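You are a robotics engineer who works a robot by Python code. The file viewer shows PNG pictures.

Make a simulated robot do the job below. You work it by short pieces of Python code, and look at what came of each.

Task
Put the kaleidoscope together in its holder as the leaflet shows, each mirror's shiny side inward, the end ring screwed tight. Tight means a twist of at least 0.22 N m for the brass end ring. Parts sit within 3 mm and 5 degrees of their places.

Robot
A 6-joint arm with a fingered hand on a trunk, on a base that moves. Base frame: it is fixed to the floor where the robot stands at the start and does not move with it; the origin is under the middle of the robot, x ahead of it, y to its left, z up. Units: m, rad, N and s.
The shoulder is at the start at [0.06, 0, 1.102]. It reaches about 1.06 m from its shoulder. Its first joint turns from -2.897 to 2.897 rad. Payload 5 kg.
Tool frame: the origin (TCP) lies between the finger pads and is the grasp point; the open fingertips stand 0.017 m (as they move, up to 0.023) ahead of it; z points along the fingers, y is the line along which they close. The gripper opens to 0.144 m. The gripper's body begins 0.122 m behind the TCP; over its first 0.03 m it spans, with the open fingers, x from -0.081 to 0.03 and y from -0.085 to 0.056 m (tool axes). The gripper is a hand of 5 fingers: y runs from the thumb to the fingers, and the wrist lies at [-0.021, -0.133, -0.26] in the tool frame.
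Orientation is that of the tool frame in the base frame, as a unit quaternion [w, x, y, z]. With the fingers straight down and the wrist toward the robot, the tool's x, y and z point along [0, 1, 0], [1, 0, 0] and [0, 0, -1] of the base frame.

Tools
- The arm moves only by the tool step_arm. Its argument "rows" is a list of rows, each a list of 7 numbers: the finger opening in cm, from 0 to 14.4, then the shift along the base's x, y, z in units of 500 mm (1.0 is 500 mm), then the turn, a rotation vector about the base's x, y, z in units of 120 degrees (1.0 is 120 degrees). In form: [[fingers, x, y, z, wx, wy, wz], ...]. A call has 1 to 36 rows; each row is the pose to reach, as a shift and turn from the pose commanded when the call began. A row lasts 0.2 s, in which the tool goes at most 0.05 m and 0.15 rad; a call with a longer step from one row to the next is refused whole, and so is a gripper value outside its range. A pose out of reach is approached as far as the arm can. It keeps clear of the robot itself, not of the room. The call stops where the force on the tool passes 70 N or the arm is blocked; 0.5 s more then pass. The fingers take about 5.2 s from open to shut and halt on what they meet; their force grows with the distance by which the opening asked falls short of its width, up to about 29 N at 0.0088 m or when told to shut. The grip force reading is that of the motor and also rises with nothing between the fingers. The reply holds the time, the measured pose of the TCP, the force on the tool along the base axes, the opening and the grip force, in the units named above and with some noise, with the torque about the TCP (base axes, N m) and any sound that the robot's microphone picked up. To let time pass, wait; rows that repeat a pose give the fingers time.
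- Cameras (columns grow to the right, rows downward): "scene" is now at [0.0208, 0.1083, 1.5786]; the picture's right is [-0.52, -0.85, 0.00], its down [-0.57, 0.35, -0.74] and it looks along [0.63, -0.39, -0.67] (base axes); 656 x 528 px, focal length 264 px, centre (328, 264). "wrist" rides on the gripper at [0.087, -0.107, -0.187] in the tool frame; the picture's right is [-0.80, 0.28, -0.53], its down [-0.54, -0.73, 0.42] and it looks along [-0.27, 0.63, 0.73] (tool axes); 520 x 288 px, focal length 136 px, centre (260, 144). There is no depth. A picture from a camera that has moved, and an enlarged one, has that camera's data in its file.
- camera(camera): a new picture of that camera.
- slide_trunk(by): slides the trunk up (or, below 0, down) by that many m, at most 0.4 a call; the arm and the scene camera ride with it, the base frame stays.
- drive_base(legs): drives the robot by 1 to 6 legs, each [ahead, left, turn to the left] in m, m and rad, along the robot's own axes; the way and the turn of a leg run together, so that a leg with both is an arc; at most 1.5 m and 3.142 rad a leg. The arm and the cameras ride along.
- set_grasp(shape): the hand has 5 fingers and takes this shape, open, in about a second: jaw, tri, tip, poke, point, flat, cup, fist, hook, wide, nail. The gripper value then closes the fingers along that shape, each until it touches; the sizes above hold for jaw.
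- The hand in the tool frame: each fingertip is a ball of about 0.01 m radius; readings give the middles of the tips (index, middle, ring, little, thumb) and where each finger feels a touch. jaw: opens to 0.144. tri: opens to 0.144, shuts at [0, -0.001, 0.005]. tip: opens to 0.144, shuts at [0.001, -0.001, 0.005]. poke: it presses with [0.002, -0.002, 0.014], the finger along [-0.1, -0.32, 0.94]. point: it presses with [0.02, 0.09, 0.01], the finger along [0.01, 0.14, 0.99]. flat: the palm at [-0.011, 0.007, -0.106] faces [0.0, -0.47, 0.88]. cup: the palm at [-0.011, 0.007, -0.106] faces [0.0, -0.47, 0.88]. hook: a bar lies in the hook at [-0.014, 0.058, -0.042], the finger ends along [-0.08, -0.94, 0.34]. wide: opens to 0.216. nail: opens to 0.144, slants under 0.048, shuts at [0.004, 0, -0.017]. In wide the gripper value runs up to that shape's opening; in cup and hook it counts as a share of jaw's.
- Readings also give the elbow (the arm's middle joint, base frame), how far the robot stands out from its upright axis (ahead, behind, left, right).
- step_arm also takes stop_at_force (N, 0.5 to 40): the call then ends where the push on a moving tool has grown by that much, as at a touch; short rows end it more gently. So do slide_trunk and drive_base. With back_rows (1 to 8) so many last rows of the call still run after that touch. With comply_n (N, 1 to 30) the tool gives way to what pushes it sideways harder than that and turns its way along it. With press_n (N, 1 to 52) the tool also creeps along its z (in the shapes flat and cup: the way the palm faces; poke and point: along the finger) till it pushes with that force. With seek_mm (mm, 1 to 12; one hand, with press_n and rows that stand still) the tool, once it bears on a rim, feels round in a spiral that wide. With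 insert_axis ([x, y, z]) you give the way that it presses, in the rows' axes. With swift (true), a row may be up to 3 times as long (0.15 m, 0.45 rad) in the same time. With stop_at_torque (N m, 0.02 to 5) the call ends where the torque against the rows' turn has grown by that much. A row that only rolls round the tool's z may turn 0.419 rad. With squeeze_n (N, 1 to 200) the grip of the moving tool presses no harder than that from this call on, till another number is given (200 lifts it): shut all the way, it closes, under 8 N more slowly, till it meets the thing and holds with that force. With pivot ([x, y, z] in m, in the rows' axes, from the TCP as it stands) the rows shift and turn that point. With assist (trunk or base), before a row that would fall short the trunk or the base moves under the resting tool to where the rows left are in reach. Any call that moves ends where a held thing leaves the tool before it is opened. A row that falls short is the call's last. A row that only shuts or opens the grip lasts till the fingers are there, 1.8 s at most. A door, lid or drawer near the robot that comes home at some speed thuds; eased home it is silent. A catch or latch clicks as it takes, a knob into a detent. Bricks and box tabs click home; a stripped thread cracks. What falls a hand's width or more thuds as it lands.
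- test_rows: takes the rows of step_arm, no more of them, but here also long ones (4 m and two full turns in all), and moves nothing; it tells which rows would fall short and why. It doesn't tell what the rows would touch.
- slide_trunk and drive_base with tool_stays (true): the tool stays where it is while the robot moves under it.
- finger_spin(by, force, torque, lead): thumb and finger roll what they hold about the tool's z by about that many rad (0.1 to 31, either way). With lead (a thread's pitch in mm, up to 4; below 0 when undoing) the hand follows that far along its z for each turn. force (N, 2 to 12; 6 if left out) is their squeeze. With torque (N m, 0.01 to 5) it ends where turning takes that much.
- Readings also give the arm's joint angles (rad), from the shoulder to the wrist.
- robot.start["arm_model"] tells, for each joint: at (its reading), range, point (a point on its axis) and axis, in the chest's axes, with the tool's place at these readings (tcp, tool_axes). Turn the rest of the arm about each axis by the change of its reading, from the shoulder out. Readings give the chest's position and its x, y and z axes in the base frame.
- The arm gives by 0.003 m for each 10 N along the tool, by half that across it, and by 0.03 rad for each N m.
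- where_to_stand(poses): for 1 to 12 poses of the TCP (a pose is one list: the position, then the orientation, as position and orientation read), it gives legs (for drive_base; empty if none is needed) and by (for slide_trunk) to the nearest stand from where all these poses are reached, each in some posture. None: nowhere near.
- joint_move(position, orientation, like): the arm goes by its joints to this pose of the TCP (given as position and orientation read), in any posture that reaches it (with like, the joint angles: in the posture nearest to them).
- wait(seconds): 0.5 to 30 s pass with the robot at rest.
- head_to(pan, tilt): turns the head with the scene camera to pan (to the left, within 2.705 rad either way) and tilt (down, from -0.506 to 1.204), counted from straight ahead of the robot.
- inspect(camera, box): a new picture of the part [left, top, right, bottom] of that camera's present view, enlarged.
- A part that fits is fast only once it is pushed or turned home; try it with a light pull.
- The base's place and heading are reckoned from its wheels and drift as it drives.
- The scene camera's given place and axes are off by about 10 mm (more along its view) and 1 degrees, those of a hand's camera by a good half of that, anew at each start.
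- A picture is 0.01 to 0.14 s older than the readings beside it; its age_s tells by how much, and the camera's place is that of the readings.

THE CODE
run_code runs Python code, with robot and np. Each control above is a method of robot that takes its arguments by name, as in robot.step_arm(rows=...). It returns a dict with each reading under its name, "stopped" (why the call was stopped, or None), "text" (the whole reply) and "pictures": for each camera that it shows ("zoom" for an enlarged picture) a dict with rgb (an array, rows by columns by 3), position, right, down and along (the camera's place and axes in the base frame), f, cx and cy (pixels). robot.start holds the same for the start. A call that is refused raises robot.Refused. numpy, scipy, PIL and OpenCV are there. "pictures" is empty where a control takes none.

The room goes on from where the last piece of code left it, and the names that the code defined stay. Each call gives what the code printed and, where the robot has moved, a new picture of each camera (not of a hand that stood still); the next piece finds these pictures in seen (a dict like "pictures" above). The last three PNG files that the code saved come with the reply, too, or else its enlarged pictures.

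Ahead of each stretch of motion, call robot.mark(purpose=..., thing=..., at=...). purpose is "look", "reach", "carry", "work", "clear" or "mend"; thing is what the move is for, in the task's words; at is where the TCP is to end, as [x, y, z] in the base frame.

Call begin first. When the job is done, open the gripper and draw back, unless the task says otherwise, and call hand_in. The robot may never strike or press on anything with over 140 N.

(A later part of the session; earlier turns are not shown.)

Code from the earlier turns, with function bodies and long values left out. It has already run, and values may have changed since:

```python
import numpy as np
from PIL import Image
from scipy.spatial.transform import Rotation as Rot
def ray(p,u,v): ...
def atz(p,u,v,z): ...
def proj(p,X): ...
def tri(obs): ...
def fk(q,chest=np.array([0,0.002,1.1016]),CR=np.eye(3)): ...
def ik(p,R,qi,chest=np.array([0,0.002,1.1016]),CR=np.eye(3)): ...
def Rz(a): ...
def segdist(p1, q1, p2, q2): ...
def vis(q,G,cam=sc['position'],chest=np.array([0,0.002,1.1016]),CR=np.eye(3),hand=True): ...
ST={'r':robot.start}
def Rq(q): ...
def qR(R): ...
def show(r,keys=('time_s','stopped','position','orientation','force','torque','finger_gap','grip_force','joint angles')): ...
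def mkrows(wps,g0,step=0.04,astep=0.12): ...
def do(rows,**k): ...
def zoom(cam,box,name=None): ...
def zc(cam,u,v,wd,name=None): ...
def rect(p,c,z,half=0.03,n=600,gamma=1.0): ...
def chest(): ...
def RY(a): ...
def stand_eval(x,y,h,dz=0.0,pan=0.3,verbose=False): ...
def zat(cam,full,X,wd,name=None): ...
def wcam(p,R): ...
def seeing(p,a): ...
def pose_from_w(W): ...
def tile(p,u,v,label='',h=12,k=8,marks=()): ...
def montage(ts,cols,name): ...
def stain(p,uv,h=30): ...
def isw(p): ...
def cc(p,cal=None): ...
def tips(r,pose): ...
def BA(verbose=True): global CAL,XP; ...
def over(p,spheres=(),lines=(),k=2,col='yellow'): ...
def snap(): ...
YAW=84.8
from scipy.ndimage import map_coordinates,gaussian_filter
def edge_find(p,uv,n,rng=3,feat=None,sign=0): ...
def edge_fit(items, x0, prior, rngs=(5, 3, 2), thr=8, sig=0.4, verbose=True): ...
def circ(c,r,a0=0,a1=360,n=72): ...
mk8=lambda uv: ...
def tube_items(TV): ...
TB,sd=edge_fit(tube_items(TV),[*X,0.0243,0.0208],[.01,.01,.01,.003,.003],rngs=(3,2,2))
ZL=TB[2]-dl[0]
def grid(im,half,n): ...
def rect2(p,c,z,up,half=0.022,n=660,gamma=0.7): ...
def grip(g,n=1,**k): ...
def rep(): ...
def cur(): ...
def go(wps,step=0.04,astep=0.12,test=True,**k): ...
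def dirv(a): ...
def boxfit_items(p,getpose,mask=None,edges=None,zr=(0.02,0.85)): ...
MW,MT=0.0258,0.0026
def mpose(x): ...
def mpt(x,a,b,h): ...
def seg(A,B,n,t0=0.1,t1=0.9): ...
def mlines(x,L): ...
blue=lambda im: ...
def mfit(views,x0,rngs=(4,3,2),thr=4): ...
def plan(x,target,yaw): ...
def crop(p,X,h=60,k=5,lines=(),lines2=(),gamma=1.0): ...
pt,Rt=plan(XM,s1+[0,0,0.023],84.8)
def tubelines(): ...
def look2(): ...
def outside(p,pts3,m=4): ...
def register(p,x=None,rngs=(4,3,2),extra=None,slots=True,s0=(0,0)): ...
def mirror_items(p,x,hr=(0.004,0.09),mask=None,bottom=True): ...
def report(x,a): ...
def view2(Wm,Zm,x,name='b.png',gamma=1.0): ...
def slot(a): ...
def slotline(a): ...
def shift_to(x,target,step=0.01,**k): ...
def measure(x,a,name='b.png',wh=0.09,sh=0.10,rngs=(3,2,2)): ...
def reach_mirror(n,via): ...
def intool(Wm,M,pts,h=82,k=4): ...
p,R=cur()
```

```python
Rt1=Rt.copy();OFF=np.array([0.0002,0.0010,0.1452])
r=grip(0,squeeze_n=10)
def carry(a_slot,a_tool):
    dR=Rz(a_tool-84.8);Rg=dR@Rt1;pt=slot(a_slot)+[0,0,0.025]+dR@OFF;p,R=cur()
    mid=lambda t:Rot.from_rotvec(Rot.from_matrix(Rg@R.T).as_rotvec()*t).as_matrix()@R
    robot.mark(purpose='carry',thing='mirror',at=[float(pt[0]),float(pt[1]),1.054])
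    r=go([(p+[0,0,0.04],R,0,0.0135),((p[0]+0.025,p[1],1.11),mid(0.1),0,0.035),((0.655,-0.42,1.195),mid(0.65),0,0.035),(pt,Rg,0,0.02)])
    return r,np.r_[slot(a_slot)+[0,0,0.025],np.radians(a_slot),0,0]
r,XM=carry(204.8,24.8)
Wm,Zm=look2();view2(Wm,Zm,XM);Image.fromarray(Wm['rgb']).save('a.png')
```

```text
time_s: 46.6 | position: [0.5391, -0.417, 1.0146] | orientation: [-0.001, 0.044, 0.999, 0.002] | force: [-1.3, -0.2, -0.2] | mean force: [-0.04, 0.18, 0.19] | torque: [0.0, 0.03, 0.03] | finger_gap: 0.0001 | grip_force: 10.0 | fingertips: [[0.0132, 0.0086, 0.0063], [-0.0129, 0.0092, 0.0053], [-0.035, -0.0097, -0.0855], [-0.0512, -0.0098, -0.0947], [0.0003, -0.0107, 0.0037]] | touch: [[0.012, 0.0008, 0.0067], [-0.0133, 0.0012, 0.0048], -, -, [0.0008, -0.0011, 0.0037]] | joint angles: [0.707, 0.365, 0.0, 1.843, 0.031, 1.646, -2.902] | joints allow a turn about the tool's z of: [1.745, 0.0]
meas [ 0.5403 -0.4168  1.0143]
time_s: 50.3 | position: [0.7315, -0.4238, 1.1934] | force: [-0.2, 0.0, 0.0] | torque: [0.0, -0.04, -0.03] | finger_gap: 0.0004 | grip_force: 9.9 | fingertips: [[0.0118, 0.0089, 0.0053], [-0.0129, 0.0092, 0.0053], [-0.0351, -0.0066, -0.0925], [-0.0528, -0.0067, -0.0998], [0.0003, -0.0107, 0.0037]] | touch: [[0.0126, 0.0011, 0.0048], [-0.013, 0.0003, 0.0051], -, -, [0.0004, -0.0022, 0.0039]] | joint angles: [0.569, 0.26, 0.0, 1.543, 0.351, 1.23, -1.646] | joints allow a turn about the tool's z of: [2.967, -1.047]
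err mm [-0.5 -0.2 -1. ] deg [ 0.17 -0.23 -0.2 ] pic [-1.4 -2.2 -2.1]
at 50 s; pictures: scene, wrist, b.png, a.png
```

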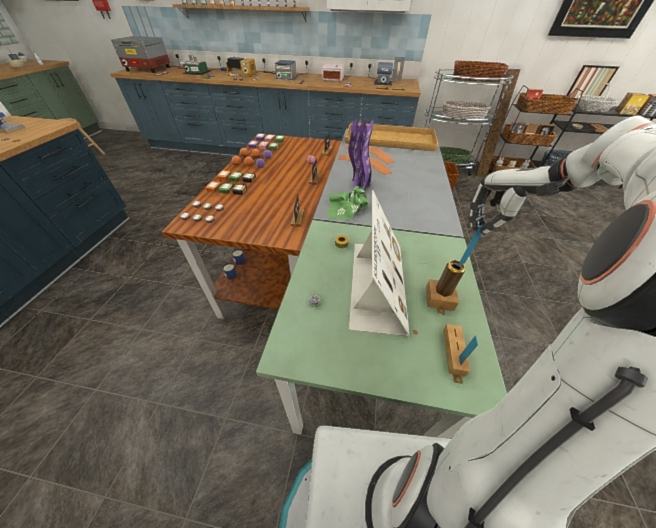

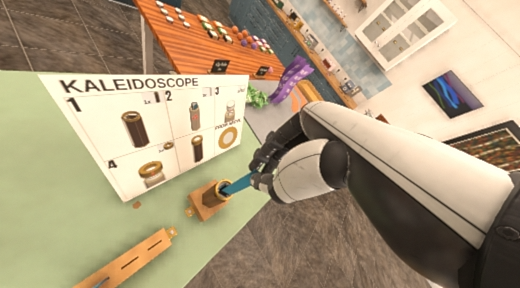

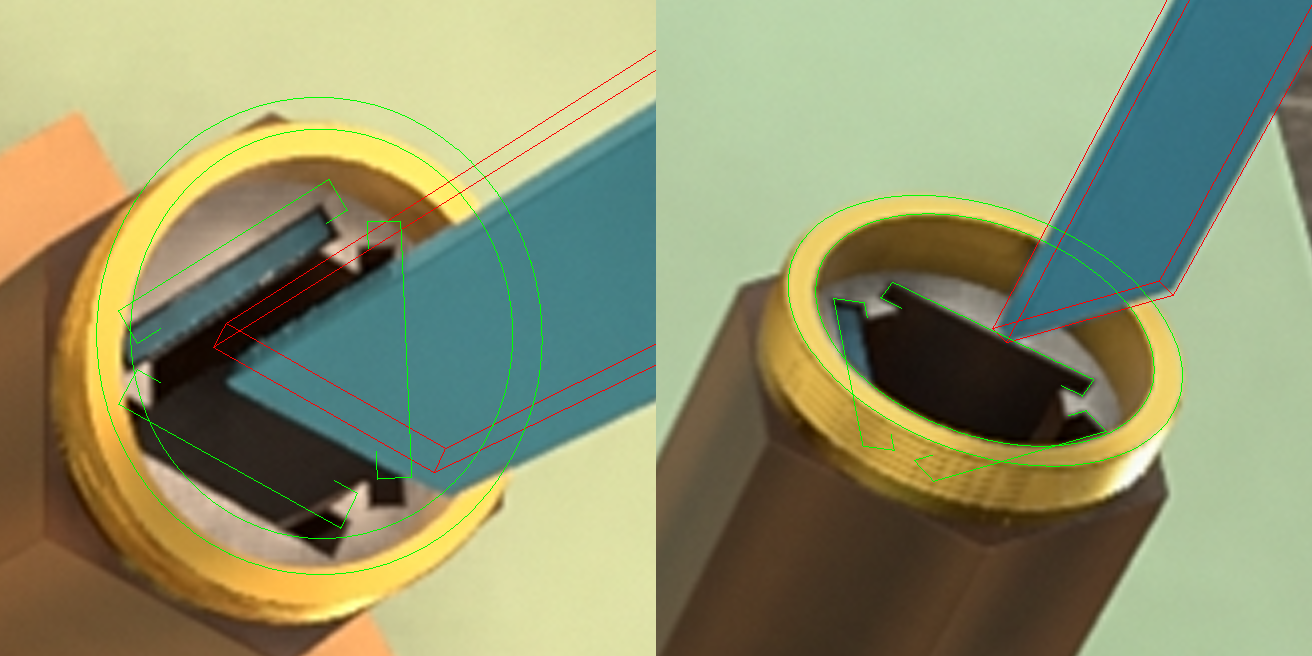

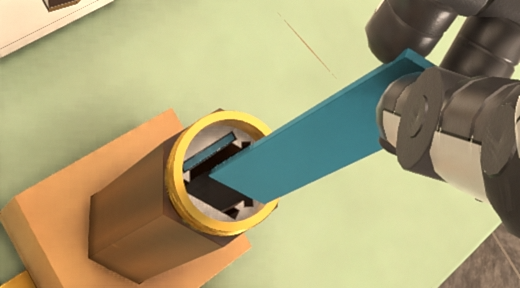

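```python
_reg=register
def register(p,x=None,**k):
    q=cc(p);d=TB[:3]-q['position'];d/=np.linalg.norm(d);e1=np.cross(d,[0,0,1]);e1/=np.linalg.norm(e1);e2=np.cross(d,e1)
    im=p['rgb'].astype(float);Y=im[...,0]+im[...,1]*0.5-im[...,2]*0.8
    def val(c,r_):
        uv=proj(q,circ(c,r_))-0.5;return map_coordinates(Y,[uv[:,1],uv[:,0]],order=1,mode='nearest').mean()
    best=max(((val(TB[:3]+a*e1+b*e2,0.0216)+val(TB[:3]+a*e1+b*e2,0.0234)-val(TB[:3]+a*e1+b*e2,0.02)-0.5*val(TB[:3]+a*e1+b*e2,0.0252),a,b) for a in np.arange(-.005,.0051,.0005) for b in np.arange(-.005,.0051,.0005)))
    return _reg(p,x,rngs=(2,2),s0=best[1:],**k)
def uncrop(p,uv,h=82,k=4,X=None): return proj(cc(p),TB[:3] if X is None else np.array(X))+np.array([uv[0]%(2*h*k),uv[1]])/k-h
Wr,Zr=register(Wm,XM),register(Zm,XM)
c,e=tri([(cc(Wr),*uncrop(Wm,(227,383))),(cc(Zr),*uncrop(Zm,(1011,340)))]);print(c,e,mpt(XM,1,-1,0))
XM[:3]+=c-mpt(XM,1,-1,0)
XM=measure(XM,204.8,rngs=(4,3,2))
```

```text
[(26, -0.23, 0.23), (71, 0.15, 0.22), (14, 0.43, 0.43), (1, -0.02, 0.02), 0]
reg mm [2.02 2.  ]
[(35, 0.1, 0.1), (85, 0.06, 0.17), (3, 0.71, 0.71), (10, -0.45, 0.45), 0]
reg mm [-0. -0.]
[ 0.7268 -0.4147  1.0473] [7.390891420704334e-05, 7.390891420715553e-05] [ 0.7244 -0.4128  1.0492]
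[(26, -0.31, 0.31), (72, 0.16, 0.2), (14, 0.41, 0.41), (1, 0.0, 0.0), 0]
reg mm [2.01 2.01]
[(36, 0.11, 0.11), (86, 0.06, 0.17), (3, 0.74, 0.74), (11, -0.44, 0.44), 0]
reg mm [-0. -0.]
[(30, -0.04, 0.24), (30, 0.07, 0.19), (20, -0.0, 0.09), (30, -0.02, 0.16), (30, -0.1, 0.13), (20, 0.03, 0.16), (8, -0.05, 0.07)]
bottom [ 0.7329 -0.4252  1.0478] yaw/lean deg [206.68   0.11  -0.34] sd mm [0.1  0.07 0.14] [0.12 0.07 0.13]
radial -1.26 lateral 1.95 above ledge 23.62 yaw err 1.88
at 50 s; pictures: b.png
```

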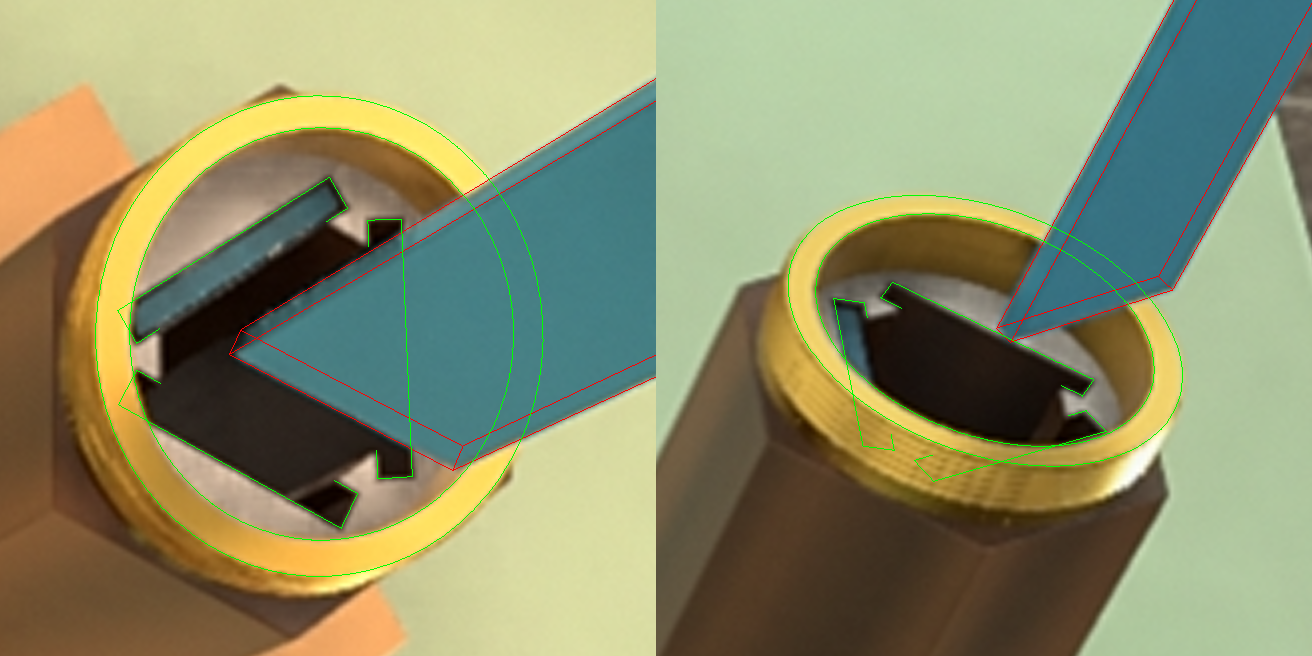

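```python
def align(x,a,h,lean=False,gain=1.0,step=0.008,**k):
    p,R=cur();o,Rm=mpose(x)
    dR=Rz(a)@Rm.T if lean else Rz(a-np.degrees(x[3]))
    tg=slot(a)+[0,0,h];t2=tg.copy();t2[:2]=o[:2]+gain*(tg-o)[:2]
    r=go([(t2+dR@(p-o),dR@R,0,step)],**k)
    x2=x.copy();x2[:3]=tg;x2[3]=np.radians(a)
    if lean: x2[4:]=0
    return r,x2
r,XM=align(XM,204.8,0.003)
XM=measure(XM,204.8,rngs=(4,3,2))
```

```text
time_s: 51.4 | position: [0.7303, -0.4224, 1.1728] | force: [-0.3, -0.7, -0.5] | torque: [0.0, -0.02, 0.0] | finger_gap: 0.0004 | grip_force: 10.1 | fingertips: [[0.0118, 0.0089, 0.0053], [-0.0129, 0.0092, 0.0053], [-0.0351, -0.0066, -0.0925], [-0.0528, -0.0067, -0.0998], [0.0003, -0.0107, 0.0037]] | touch: [[0.0123, 0.0009, 0.0053], [-0.0132, 0.0006, 0.0058], -, -, [-0.0003, -0.0026, 0.0045]] | joint angles: [0.567, 0.255, 0.0, 1.6, 0.386, 1.162, -1.635] | joints allow a turn about the tool's z of: [3.142, -1.222]
err mm [ 0.3 -0.1 -1. ] deg [ 0.17 -0.06  0.09] pic [ 0.1  0.4 -0.7]
[(27, -0.23, 0.3), (60, 0.06, 0.1), (13, 0.37, 0.37), 0, 0]
reg mm [-1.46  0.33]
[(33, 0.09, 0.09), (68, 0.05, 0.16), (3, 0.6, 0.6), (6, -0.35, 0.35), 0]
reg mm [-0. -0.]
[(30, 0.06, 0.3), (30, -0.1, 0.17), (19, 0.03, 0.13), (30, -0.08, 0.19), (30, 0.06, 0.11)]
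bottom [ 0.7307 -0.4244  1.0268] yaw/lean deg [205.     0.06  -0.43] sd mm [0.28 0.11 0.63] [0.14 0.11 0.25]
radial 0.47 lateral 0.33 above ledge 2.65 yaw err 0.20
at 51 s; pictures: scene, wrist, b.png
```

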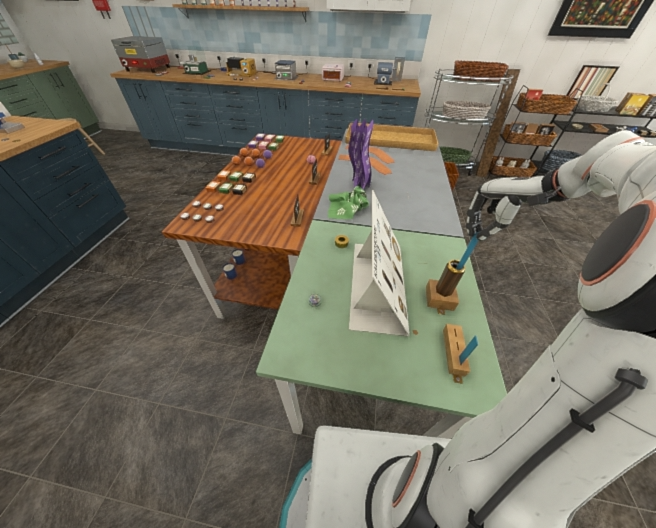

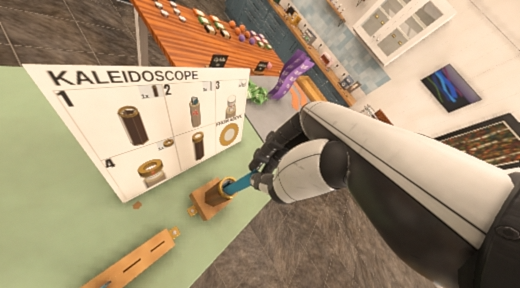

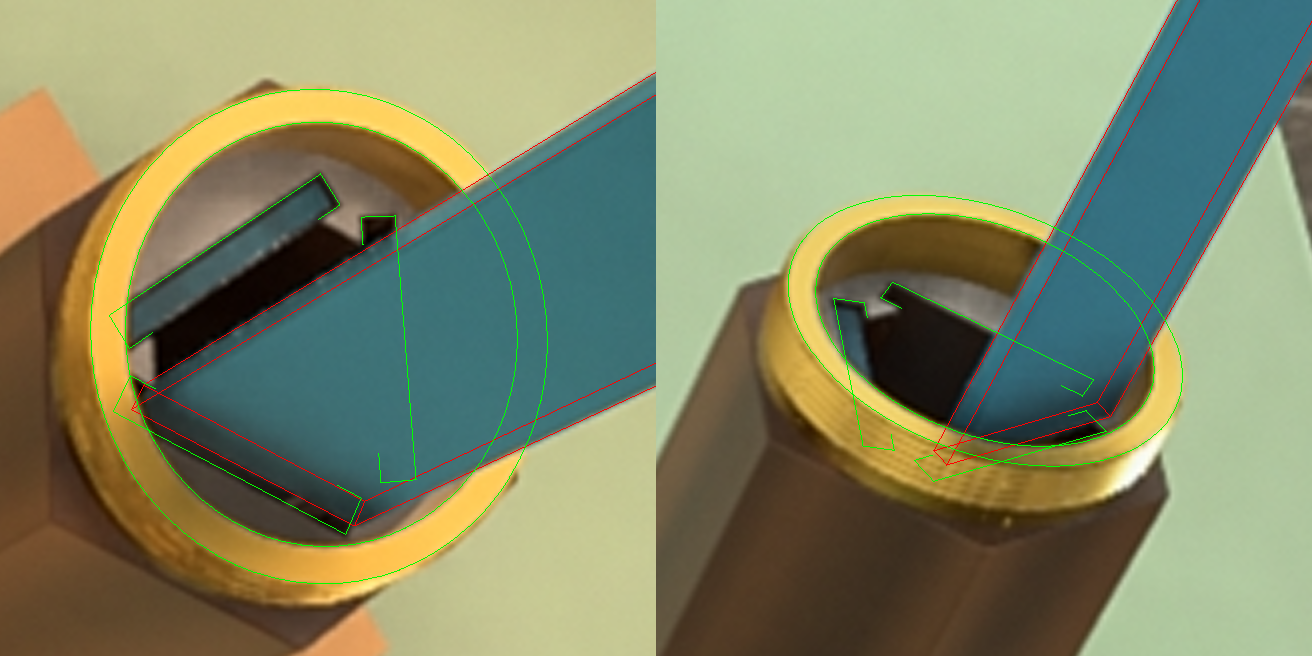

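```python
def enter(x,a,gain=0.7,depth=0.006):
    p,R=cur();z0=rep()[0][2];d=gain*(slot(a)-x[:3]);d[2]=0;h=x[2]-ZL
    r=go([(p+d+[0,0,-0.0007],R,0),(p+d+[0,0,-h-depth],R,0,0.0015)],stop_at_force=2.0)
    x=x.copy();x[:3]+=d+[0,0,rep()[0][2]-z0];print('stopped',r['stopped']);return r,x
r,XM=enter(XM,204.8)
XM=measure(XM,204.8)
```

```text
time_s: 53.3 | position: [0.7289, -0.4211, 1.1647] | force: [-0.2, 0.1, -1.1] | torque: [-0.02, -0.01, 0.0] | finger_gap: 0.0004 | grip_force: 9.9 | fingertips: [[0.0118, 0.0089, 0.0053], [-0.0129, 0.0092, 0.0053], [-0.0351, -0.0066, -0.0925], [-0.0528, -0.0067, -0.0998], [0.0003, -0.0107, 0.0037]] | touch: [[0.0118, 0.0019, 0.0054], [-0.0131, 0.0017, 0.0042], -, -, [0.0003, -0.0016, 0.0044]] | joint angles: [0.565, 0.258, 0.0, 1.618, 0.4, 1.143, -1.644] | joints allow a turn about the tool's z of: [0.698, -1.222]
err mm [-1.3  0.9 -0.4] deg [ 0.17 -0.06  0.09] pic [-0.9  0.1 -2.3]
stopped None
[(27, -0.06, 0.17), (64, 0.24, 0.24), (13, 0.29, 0.29), 0, 0]
reg mm [-0.26  1.29]
[(34, 0.19, 0.2), (60, 0.14, 0.27), (3, 0.62, 0.62), (6, -0.46, 0.46), 0]
reg mm [-0. -0.]
[(30, 0.09, 0.21), (30, 0.0, 0.16), (30, -0.03, 0.11), (30, 0.03, 0.09)]
bottom [ 0.7306 -0.4233  1.0187] yaw/lean deg [205.13  -0.13  -0.79] sd mm [0.31 0.12 5.  ] [0.13 0.12 0.27]
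radial 0.05 lateral -0.74 above ledge -5.45 yaw err 0.33
at 53 s; pictures: scene, wrist, b.png
```

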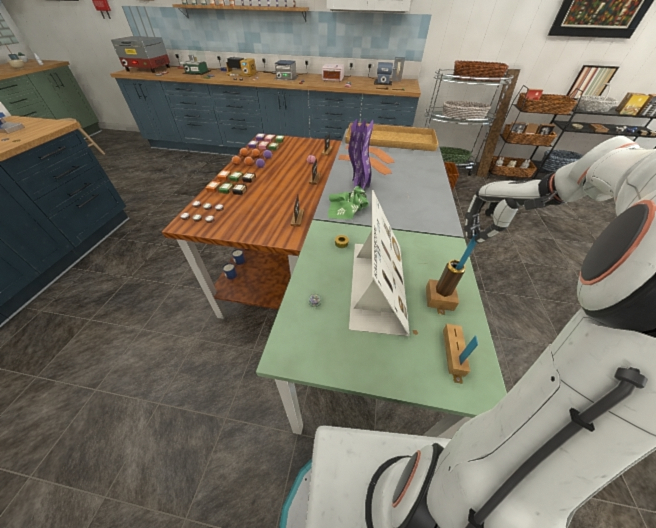

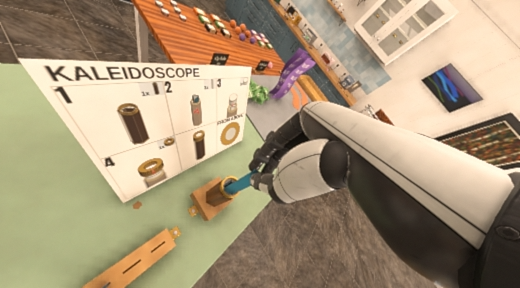

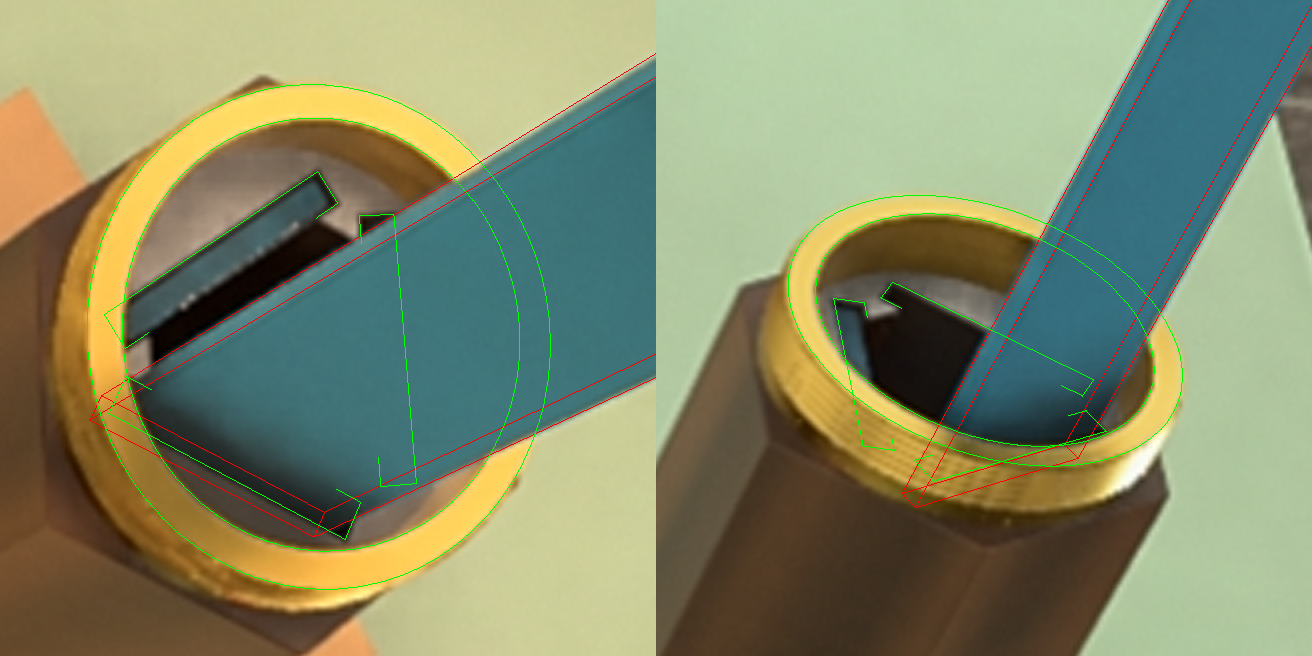

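```python
def slide_release(dx,dy):
    p,R=cur()
    r=go([((p[0]+dx,p[1]+dy,1.14),R,0,0.01),((p[0]+dx,p[1]+dy,1.060),R,0,0.01),((p[0]+dx,p[1]+dy,1.0538),R,0,0.0035)],stop_at_force=4.0)
    if not r['stopped']:
        robot.mark(purpose='clear',thing='mirror',at=[float(p[0]),float(p[1]),1.075]);r=grip(1.4)
    _=zat('wrist',ST['W'],TB[:3],87,'a.png');_=zat('scene',ST['S'],TB[:3]+[0,0,.01],60,'b.png')
slide_release(0.0008,0)
```

```text
time_s: 58.4 | position: [0.7301, -0.4225, 1.0526] | force: [0.3, -0.2, -0.6] | torque: [0.01, 0.01, -0.02] | finger_gap: 0.0004 | grip_force: 9.4 | fingertips: [[0.0118, 0.0089, 0.0053], [-0.0129, 0.0092, 0.0053], [-0.0351, -0.0066, -0.0925], [-0.0528, -0.0067, -0.0998], [0.0003, -0.0107, 0.0037]] | touch: [[0.0114, 0.0004, 0.0051], [-0.0124, 0.0009, 0.0052], -, -, [-0.0011, -0.0017, 0.0038]] | joint angles: [0.565, 0.363, 0.0, 1.759, 0.607, 0.932, -1.803] | joints allow a turn about the tool's z of: [0.524, -1.222]
err mm [-0.9 -0.5 -1.2] deg [ 0.17 -0.06  0.09] pic [-0.7 -0.2 -1.2]
time_s: 59.9 | position: [0.73, -0.4225, 1.0528] | orientation: [0.016, 0.535, 0.845, 0.021] | force: [0.2, -0.6, 0.1] | mean force: [-0.22, -0.11, -0.11] | torque: [0.0, -0.02, 0.0] | finger_gap: 0.0151 | grip_force: 0.1 | fingertips: [[0.012, 0.0167, 0.0062], [-0.0126, 0.017, 0.0048], [-0.036, -0.0092, -0.0814], [-0.0513, -0.011, -0.0918], [-0.0001, -0.0182, 0.0045]] | joint angles: [0.565, 0.361, 0.0, 1.759, 0.607, 0.932, -1.803] | joints allow a turn about the tool's z of: [0.524, -1.222]
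meas [ 0.7302 -0.4223  1.0527]
at 60 s; pictures: scene, wrist, a.png, b.png
```

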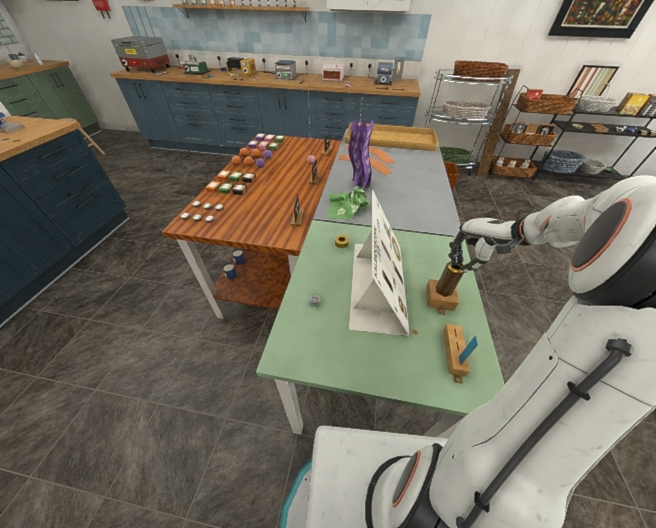

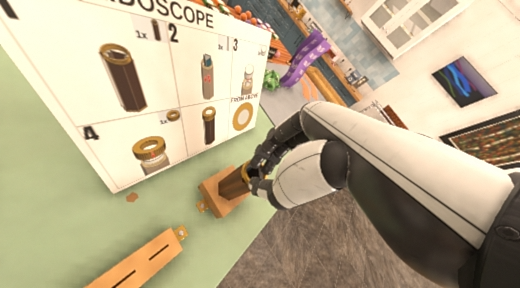

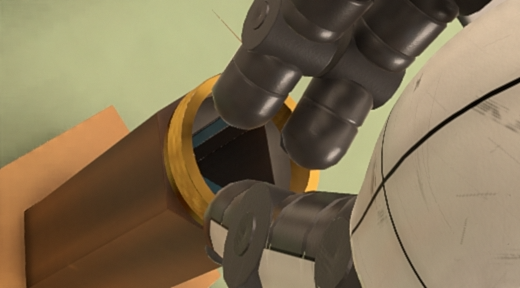

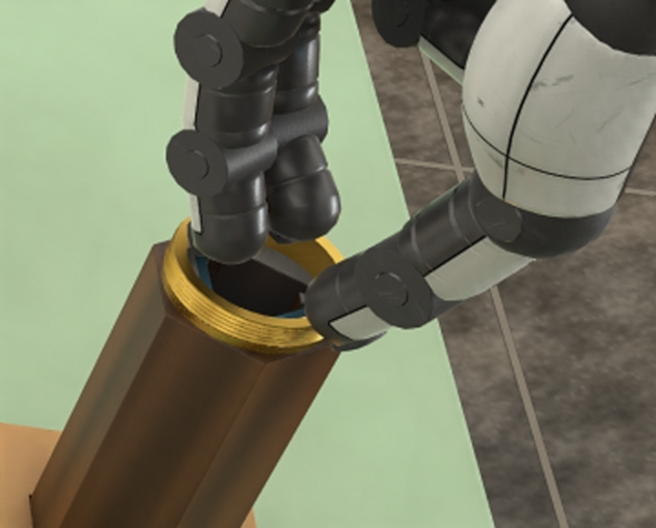

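```python
p,R=cur()
Wm,Zm=reach_mirror('A',[(p+[-0.008,0,0.018],Rz(5)@R,1.4,0.022)])
```

```text
time_s: 63.5 | position: [0.4949, -0.4122, 1.0147] | force: [-0.4, -0.6, 0.1] | torque: [0.02, -0.03, 0.01] | finger_gap: 0.0152 | grip_force: 0.0 | fingertips: [[0.0116, 0.0176, 0.0062], [-0.0126, 0.017, 0.0048], [-0.0358, -0.0097, -0.0778], [-0.0521, -0.0117, -0.0879], [-0.0001, -0.0182, 0.0045]] | joint angles: [0.761, 0.278, 0.0, 1.97, 0.023, 1.623, -2.948] | joints allow a turn about the tool's z of: [1.571, 0.0]
err mm [-0.8  1.2  0.2] deg [ 0.01  0.11 -0.19] pic [-0.8  1.2 -0. ]
at 64 s; pictures: scene, wrist, b.png
```

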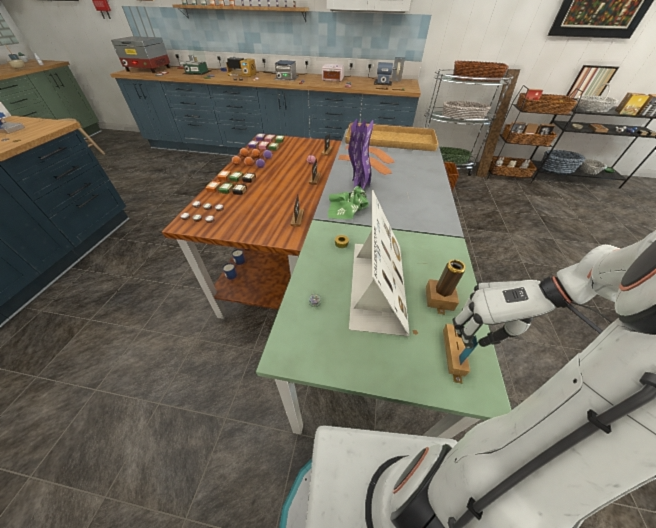

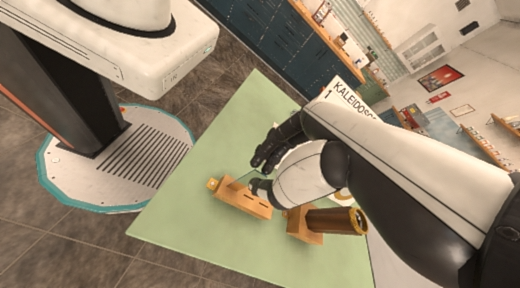

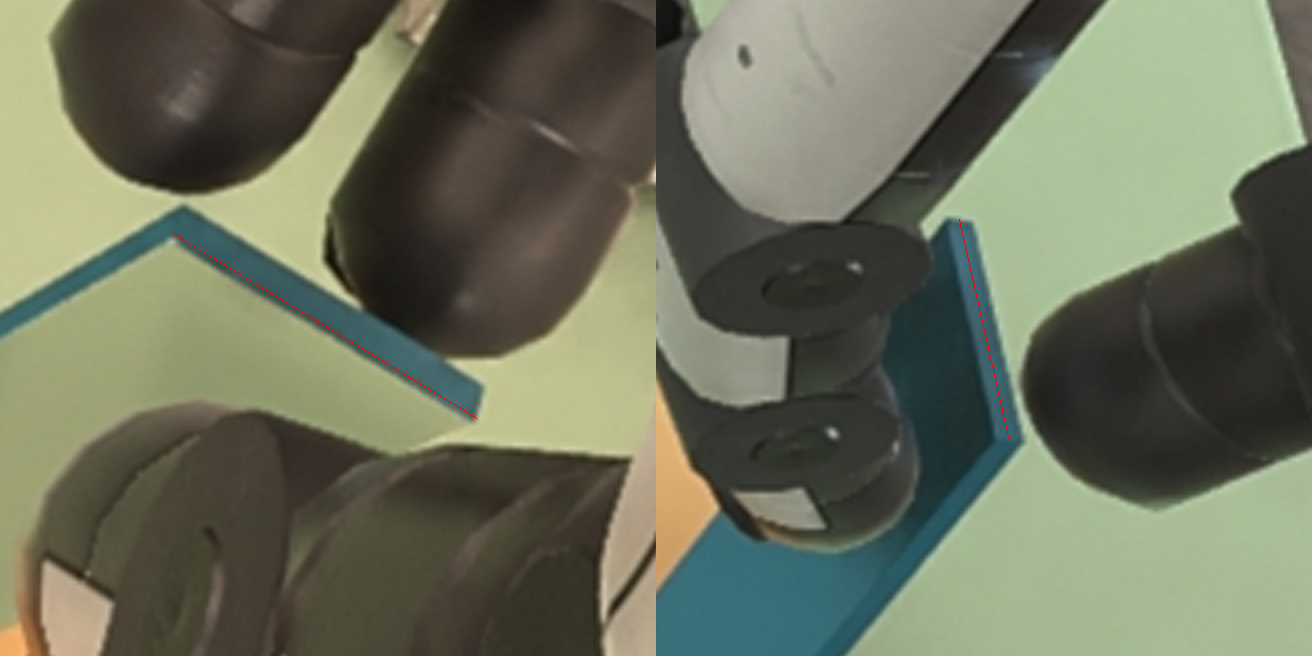

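```python
r=grip(0,squeeze_n=10)
r,XM=carry(-35.2,-36.2)
Wm,Zm=look2();Wr,Zr=register(Wm,XM),register(Zm,XM);view2(Wr,Zr,XM);Image.fromarray(Wm['rgb']).save('a.png')
```

```text
time_s: 64.6 | position: [0.4949, -0.4123, 1.0146] | orientation: [-0.001, 0.047, 0.999, 0.0] | force: [-0.4, -0.2, -0.6] | mean force: [0.02, -0.21, 0.43] | torque: [-0.02, -0.03, 0.0] | finger_gap: 0.0008 | grip_force: 10.5 | fingertips: [[0.0126, 0.0085, 0.0058], [-0.0109, 0.0091, 0.0058], [-0.0369, -0.0093, -0.0807], [-0.0517, -0.0113, -0.0893], [-0.0002, -0.0115, 0.0038]] | touch: [[0.0122, -0.0003, 0.0067], [-0.0122, 0.0008, 0.0044], -, -, [0.0001, -0.002, 0.0047]] | joint angles: [0.761, 0.278, 0.0, 1.97, 0.023, 1.623, -2.948] | joints allow a turn about the tool's z of: [1.571, 0.0]
meas [ 0.495  -0.4123  1.0144]
time_s: 70.1 | position: [0.7493, -0.4256, 1.193] | force: [0.5, -0.1, 0.0] | torque: [-0.05, 0.01, -0.04] | finger_gap: 0.0007 | grip_force: 10.1 | fingertips: [[0.012, 0.008, 0.0058], [-0.0126, 0.0085, 0.0045], [-0.036, -0.0068, -0.092], [-0.0518, -0.0083, -0.1001], [-0.0002, -0.0115, 0.0038]] | touch: [[0.0125, -0.0002, 0.004], [-0.0116, -0.0001, 0.0055], -, -, [-0.0002, -0.003, 0.0042]] | joint angles: [0.3, 0.106, 0.0, 1.733, -0.518, 0.757, 0.29] | joints allow a turn about the tool's z of: [1.92, -2.094]
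err mm [-1.9  0.8 -1.4] deg [-0.11 -0.08 -0.17] pic [-0.3 -1.2 -0.4]
[(27, -0.11, 0.25), (77, 0.09, 0.11), (14, 0.3, 0.3), (15, 0.56, 0.56), (15, 0.41, 0.41)]
reg mm [-0. -0.]
[(49, -0.02, 0.15), (96, 0.06, 0.09), (2, 0.45, 0.45), (15, -0.16, 0.16), 0]
reg mm [0.09 0.23]
at 70 s; pictures: scene, wrist, b.png, a.png
```

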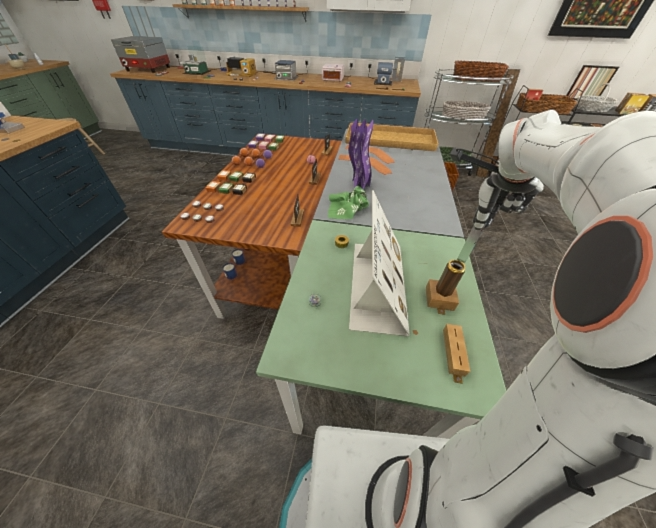

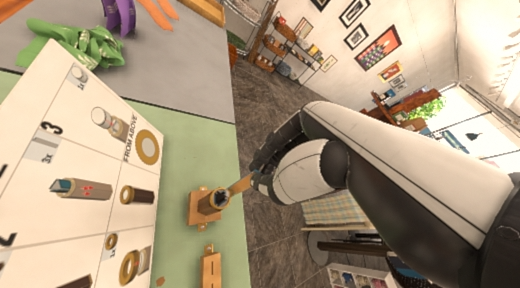

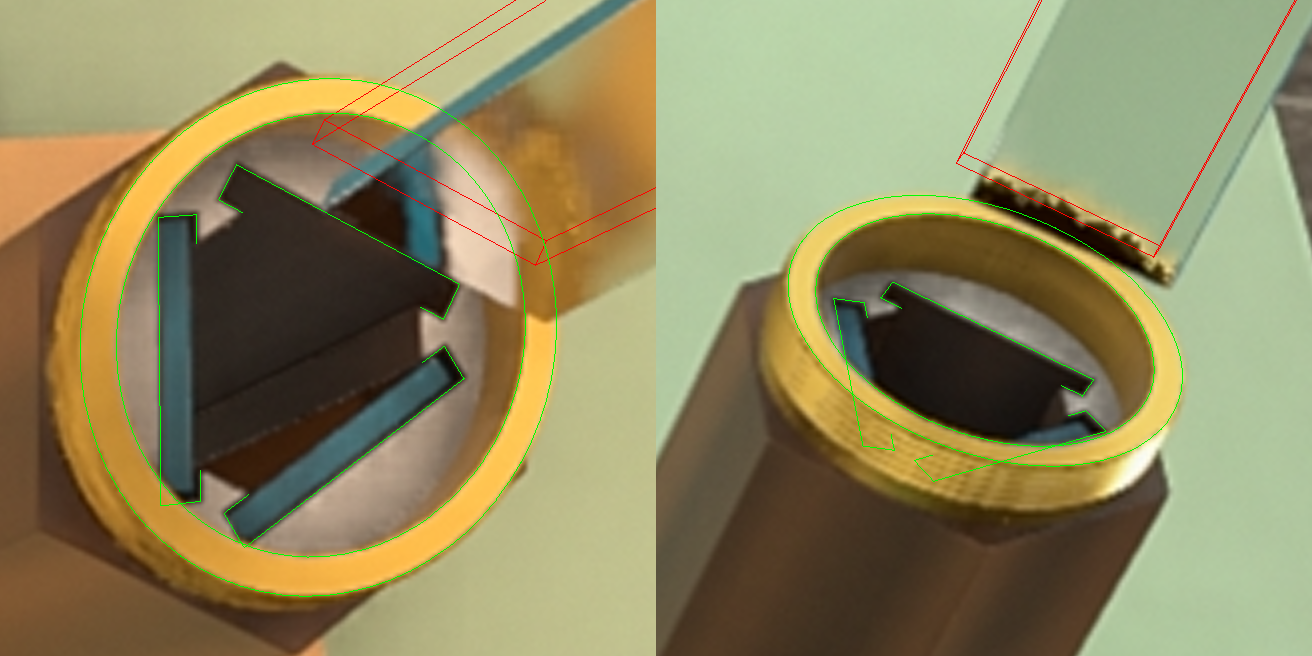

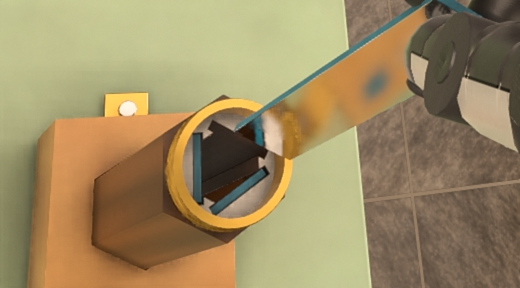

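```python
_mi2=mirror_items
def mirror_items(p,x,hr=(0.004,0.09),mask=None,bottom=True):
    q=cc(p);o,R=mpose(x);c=R.T@(q['position']-o)
    if isw(p) or c[0]>0: return _mi2(p,x,hr,mask,bottom)
    ed=lambda a,b:(lambda x:seg(mpt(x,a,b,hr[0]),mpt(x,a,b,hr[1]),30,0,1))
    it=[(p,ed(-1,1),mask),(p,ed(-1,-1),mask)]
    if bottom: it.append((p,lambda x:seg(mpt(x,-1,1,0),mpt(x,-1,-1,0),20),mask))
    return it
c1,e1=tri([(cc(Wr),*uncrop(Wr,(324,209))),(cc(Zr),*uncrop(Zr,(971,195)))]);c2,e2=tri([(cc(Wr),*uncrop(Wr,(547,324))),(cc(Zr),*uncrop(Zr,(1170,287)))]);print(c1,e1,c2,e2)
XM[:3]=(c1+c2)/2+MT/2*dirv(-35.2)
top=rep()[0]-0.001*dirv(-35.2);v=(top-XM[:3])/0.146;XM[4],XM[5]=-v[1],v[0];print(np.degrees(XM[3:]))
XM=measure(XM,-35.2,rngs=(4,3,2))
```

```text
[ 0.7506 -0.4146  1.0497] [1.3096440202396573e-05, 1.3096440202337031e-05] [ 0.7362 -0.4358  1.0496] [0.0001564482787342528, 0.00015644827873414428]
[-35.2     -0.3612   1.5743]
[(30, -0.13, 0.24), (80, 0.09, 0.13), (14, 0.31, 0.31), (4, 0.56, 0.56), (15, 0.41, 0.41)]
reg mm [-0. -0.]
[(32, -0.01, 0.09), (92, 0.08, 0.09), (2, 0.42, 0.42), (15, -0.17, 0.17), 0]
reg mm [0.09 0.23]
[(30, 0.19, 0.19), (30, -0.21, 0.23), (30, 0.02, 0.1), (18, -0.16, 0.32), (30, 0.03, 0.13), (30, -0.14, 0.99), (20, 0.04, 0.11)]
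bottom [ 0.7446 -0.4258  1.0491] yaw/lean deg [-33.82   0.37   1.79] sd mm [0.05 0.08 0.1 ] [0.16 0.09 0.06]
radial -4.78 lateral -3.50 above ledge 24.97 yaw err 1.38
at 70 s; pictures: b.png
```

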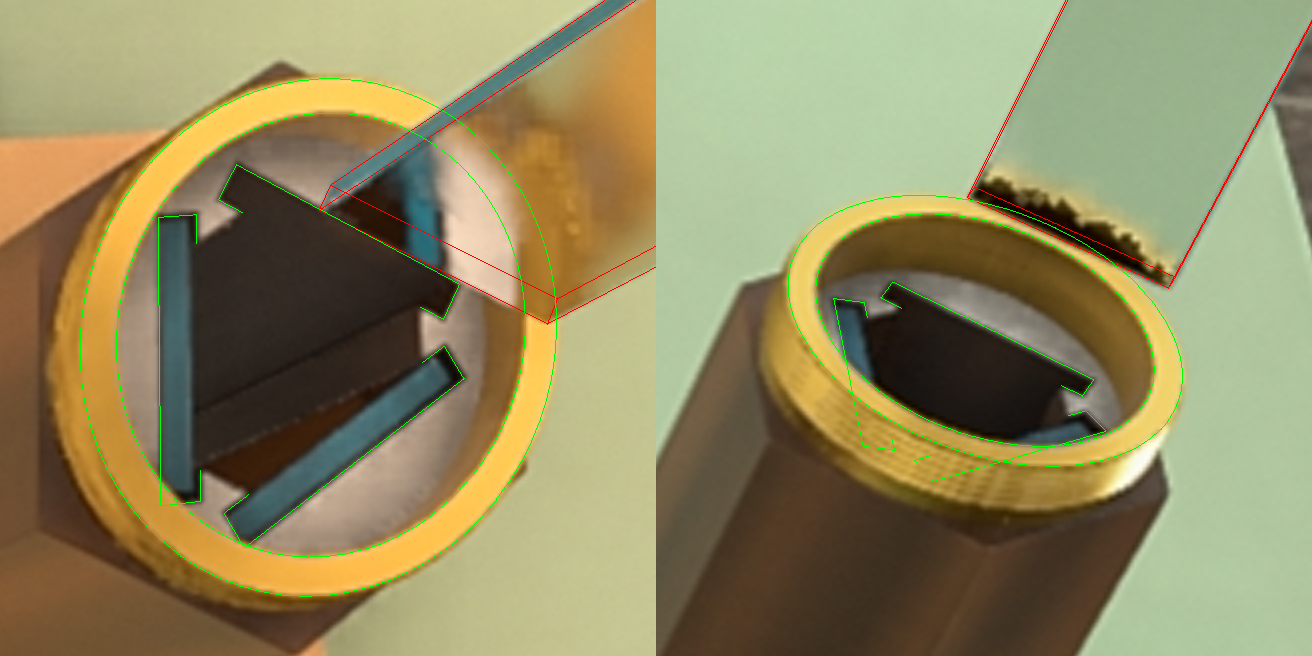

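```python
r,XM=align(XM,-35.2,0.0035,lean=True)
Wm,Zm=look2();Wr,Zr=register(Wm,XM),register(Zm,XM)
XM=mfit([(Wr,(0.004,0.09)),(Zr,(0.004,0.10))],XM,rngs=(4,3,2));report(XM,-35.2);view2(Wr,Zr,XM,gamma=0.8)
Image.fromarray(np.hstack([crop(p,TB[:3],h=82,k=4,gamma=.7) for p in (Wr,Zr)])).save('a.png')
```

```text
time_s: 71.7 | position: [0.7503, -0.424, 1.1732] | force: [-0.1, 0.7, 1.0] | torque: [-0.02, -0.06, 0.0] | finger_gap: 0.0007 | grip_force: 10.3 | fingertips: [[0.012, 0.008, 0.0058], [-0.0126, 0.0085, 0.0045], [-0.036, -0.0068, -0.092], [-0.0518, -0.0083, -0.1001], [-0.0002, -0.0115, 0.0038]] | touch: [[0.0119, 0.0006, 0.0039], [-0.0118, -0.0004, 0.0044], -, -, [0.0002, -0.0031, 0.0046]] | joint angles: [0.293, 0.103, 0.0, 1.799, -0.567, 0.665, 0.422] | joints allow a turn about the tool's z of: [2.094, -0.175]
err mm [-2.3  1.4  0.2] deg [ 0.04 -0.02 -0.14] pic [-1.6 -1.2 -1.3]
[(29, 0.06, 0.22), (73, 0.17, 0.17), (12, 0.33, 0.33), 0, (14, 0.56, 0.56)]
reg mm [0.64 0.64]
[(28, 0.32, 0.32), (74, -0.15, 0.31), (3, 0.82, 0.82), 0, 0]
reg mm [-0. -0.]
[(30, 0.18, 0.18), (30, -0.28, 0.31), (30, 0.04, 0.25), (18, -0.09, 0.13), (30, -0.16, 0.47), (29, -0.06, 0.38), (20, -0.0, 0.24)]
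bottom [ 0.7497 -0.4258  1.0275] yaw/lean deg [-35.33   0.23   0.17] sd mm [0.05 0.09 0.13] [0.18 0.1  0.06]
radial -0.59 lateral -0.48 above ledge 3.33 yaw err -0.13
at 72 s; pictures: scene, wrist, b.png, a.png
```

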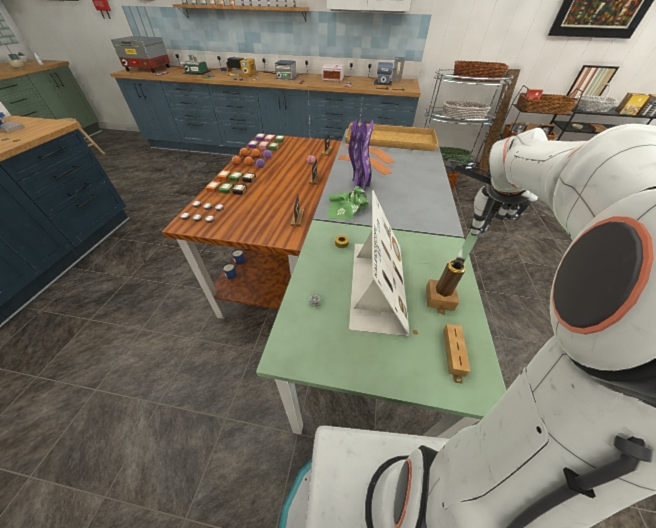

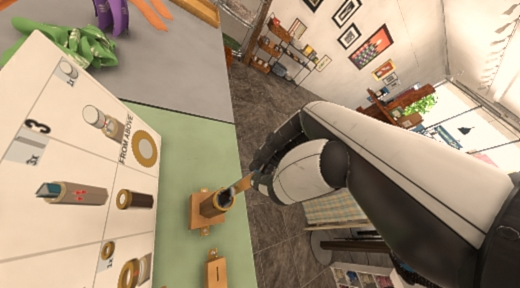

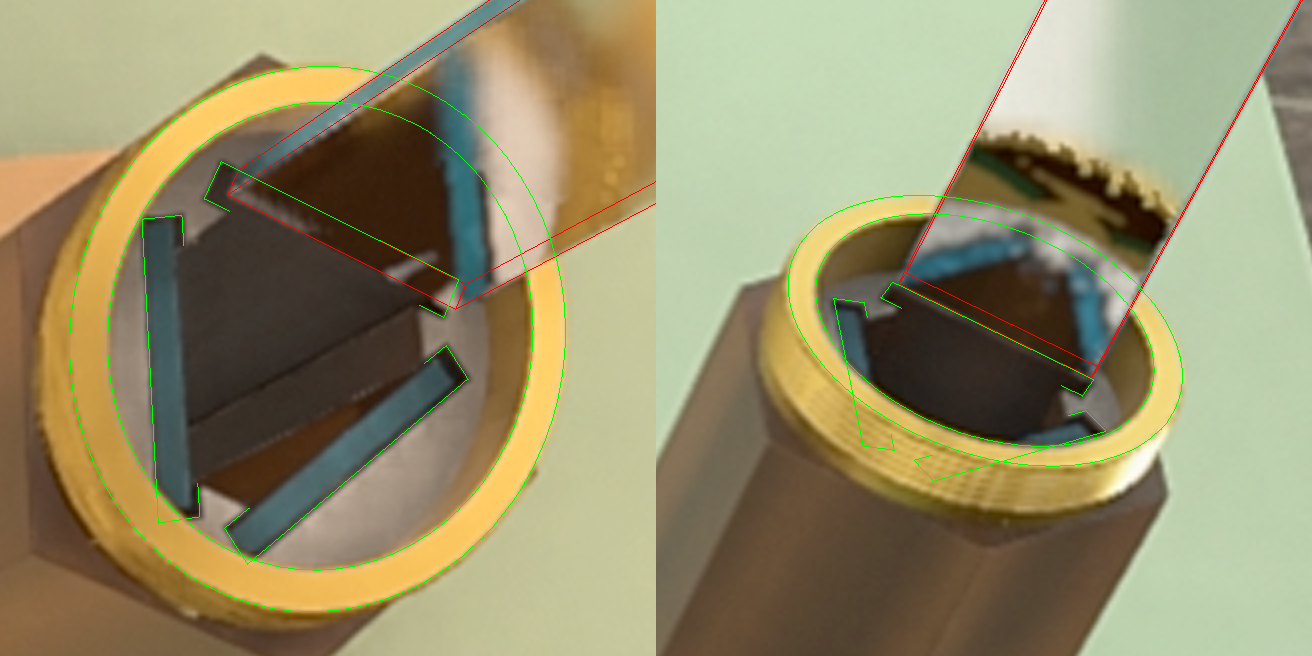

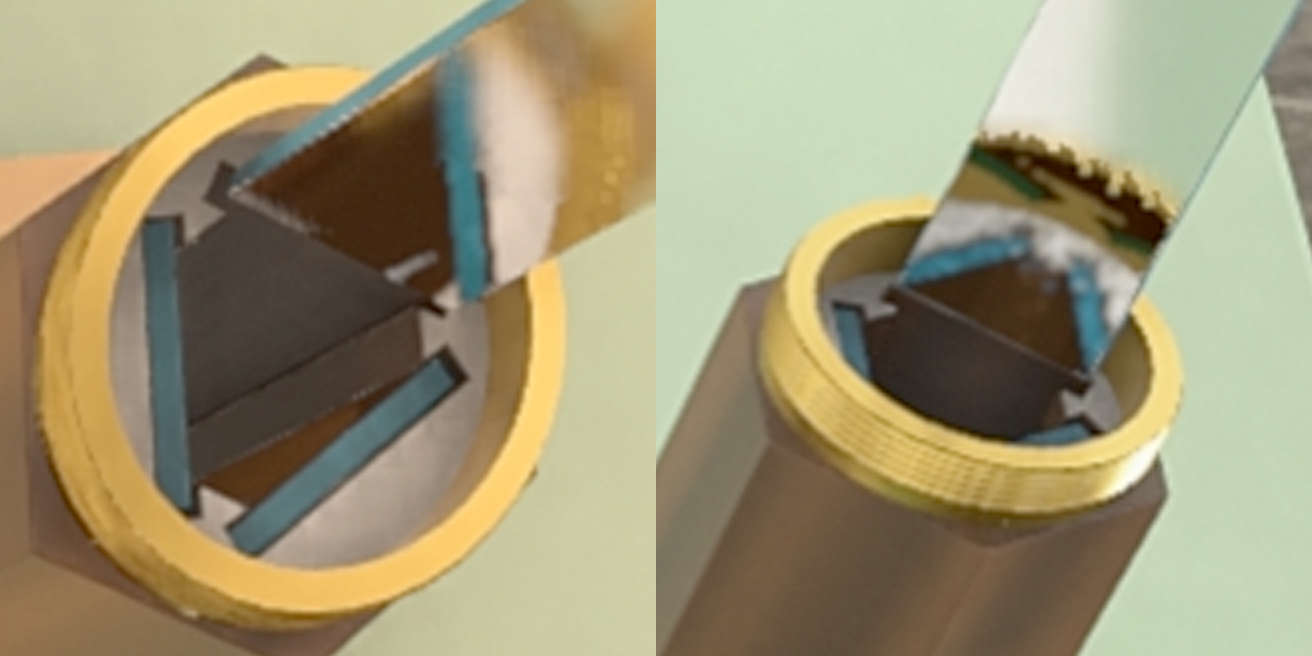

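```python
r,XM=enter(XM,-35.2,gain=0.65)
XM=measure(XM,-35.2)
```

```text
time_s: 73.5 | position: [0.7525, -0.4259, 1.1636] | force: [0.0, 0.1, 0.1] | torque: [0.01, 0.04, 0.01] | finger_gap: 0.0008 | grip_force: 9.8 | fingertips: [[0.0124, 0.0084, 0.0062], [-0.0126, 0.0085, 0.0045], [-0.0361, -0.0059, -0.0925], [-0.0518, -0.0083, -0.1001], [0.0001, -0.0107, 0.0045]] | touch: [[0.0134, 0.0, 0.0052], [-0.0121, 0.0001, 0.0045], -, -, [0.0005, -0.0035, 0.0041]] | joint angles: [0.291, 0.115, 0.0, 1.81, -0.576, 0.644, 0.445] | joints allow a turn about the tool's z of: [2.094, -0.175]
err mm [-0.6 -0.5 -0.1] deg [ 0.14  0.03 -0.14] pic [ 0.1 -0.3 -0.4]
stopped None
[(28, -0.32, 0.32), (77, -0.04, 0.1), (11, 0.66, 0.66), 0, (15, 0.55, 0.55)]
reg mm [-0.2   0.78]
[(28, 0.26, 0.26), (73, -0.11, 0.24), (3, 0.73, 0.73), 0, 0]
reg mm [-0. -0.]
[(30, 0.21, 0.21), (30, -0.21, 0.23), (30, -0.03, 0.15), (30, -0.01, 0.34), (29, 0.06, 0.28)]
bottom [ 0.7512 -0.426   1.0179] yaw/lean deg [-35.45  -0.22   0.17] sd mm [0.1  0.17 5.  ] [0.18 0.15 0.09]
radial 0.75 lateral 0.13 above ledge -6.27 yaw err -0.25
at 74 s; pictures: scene, wrist, b.png
```

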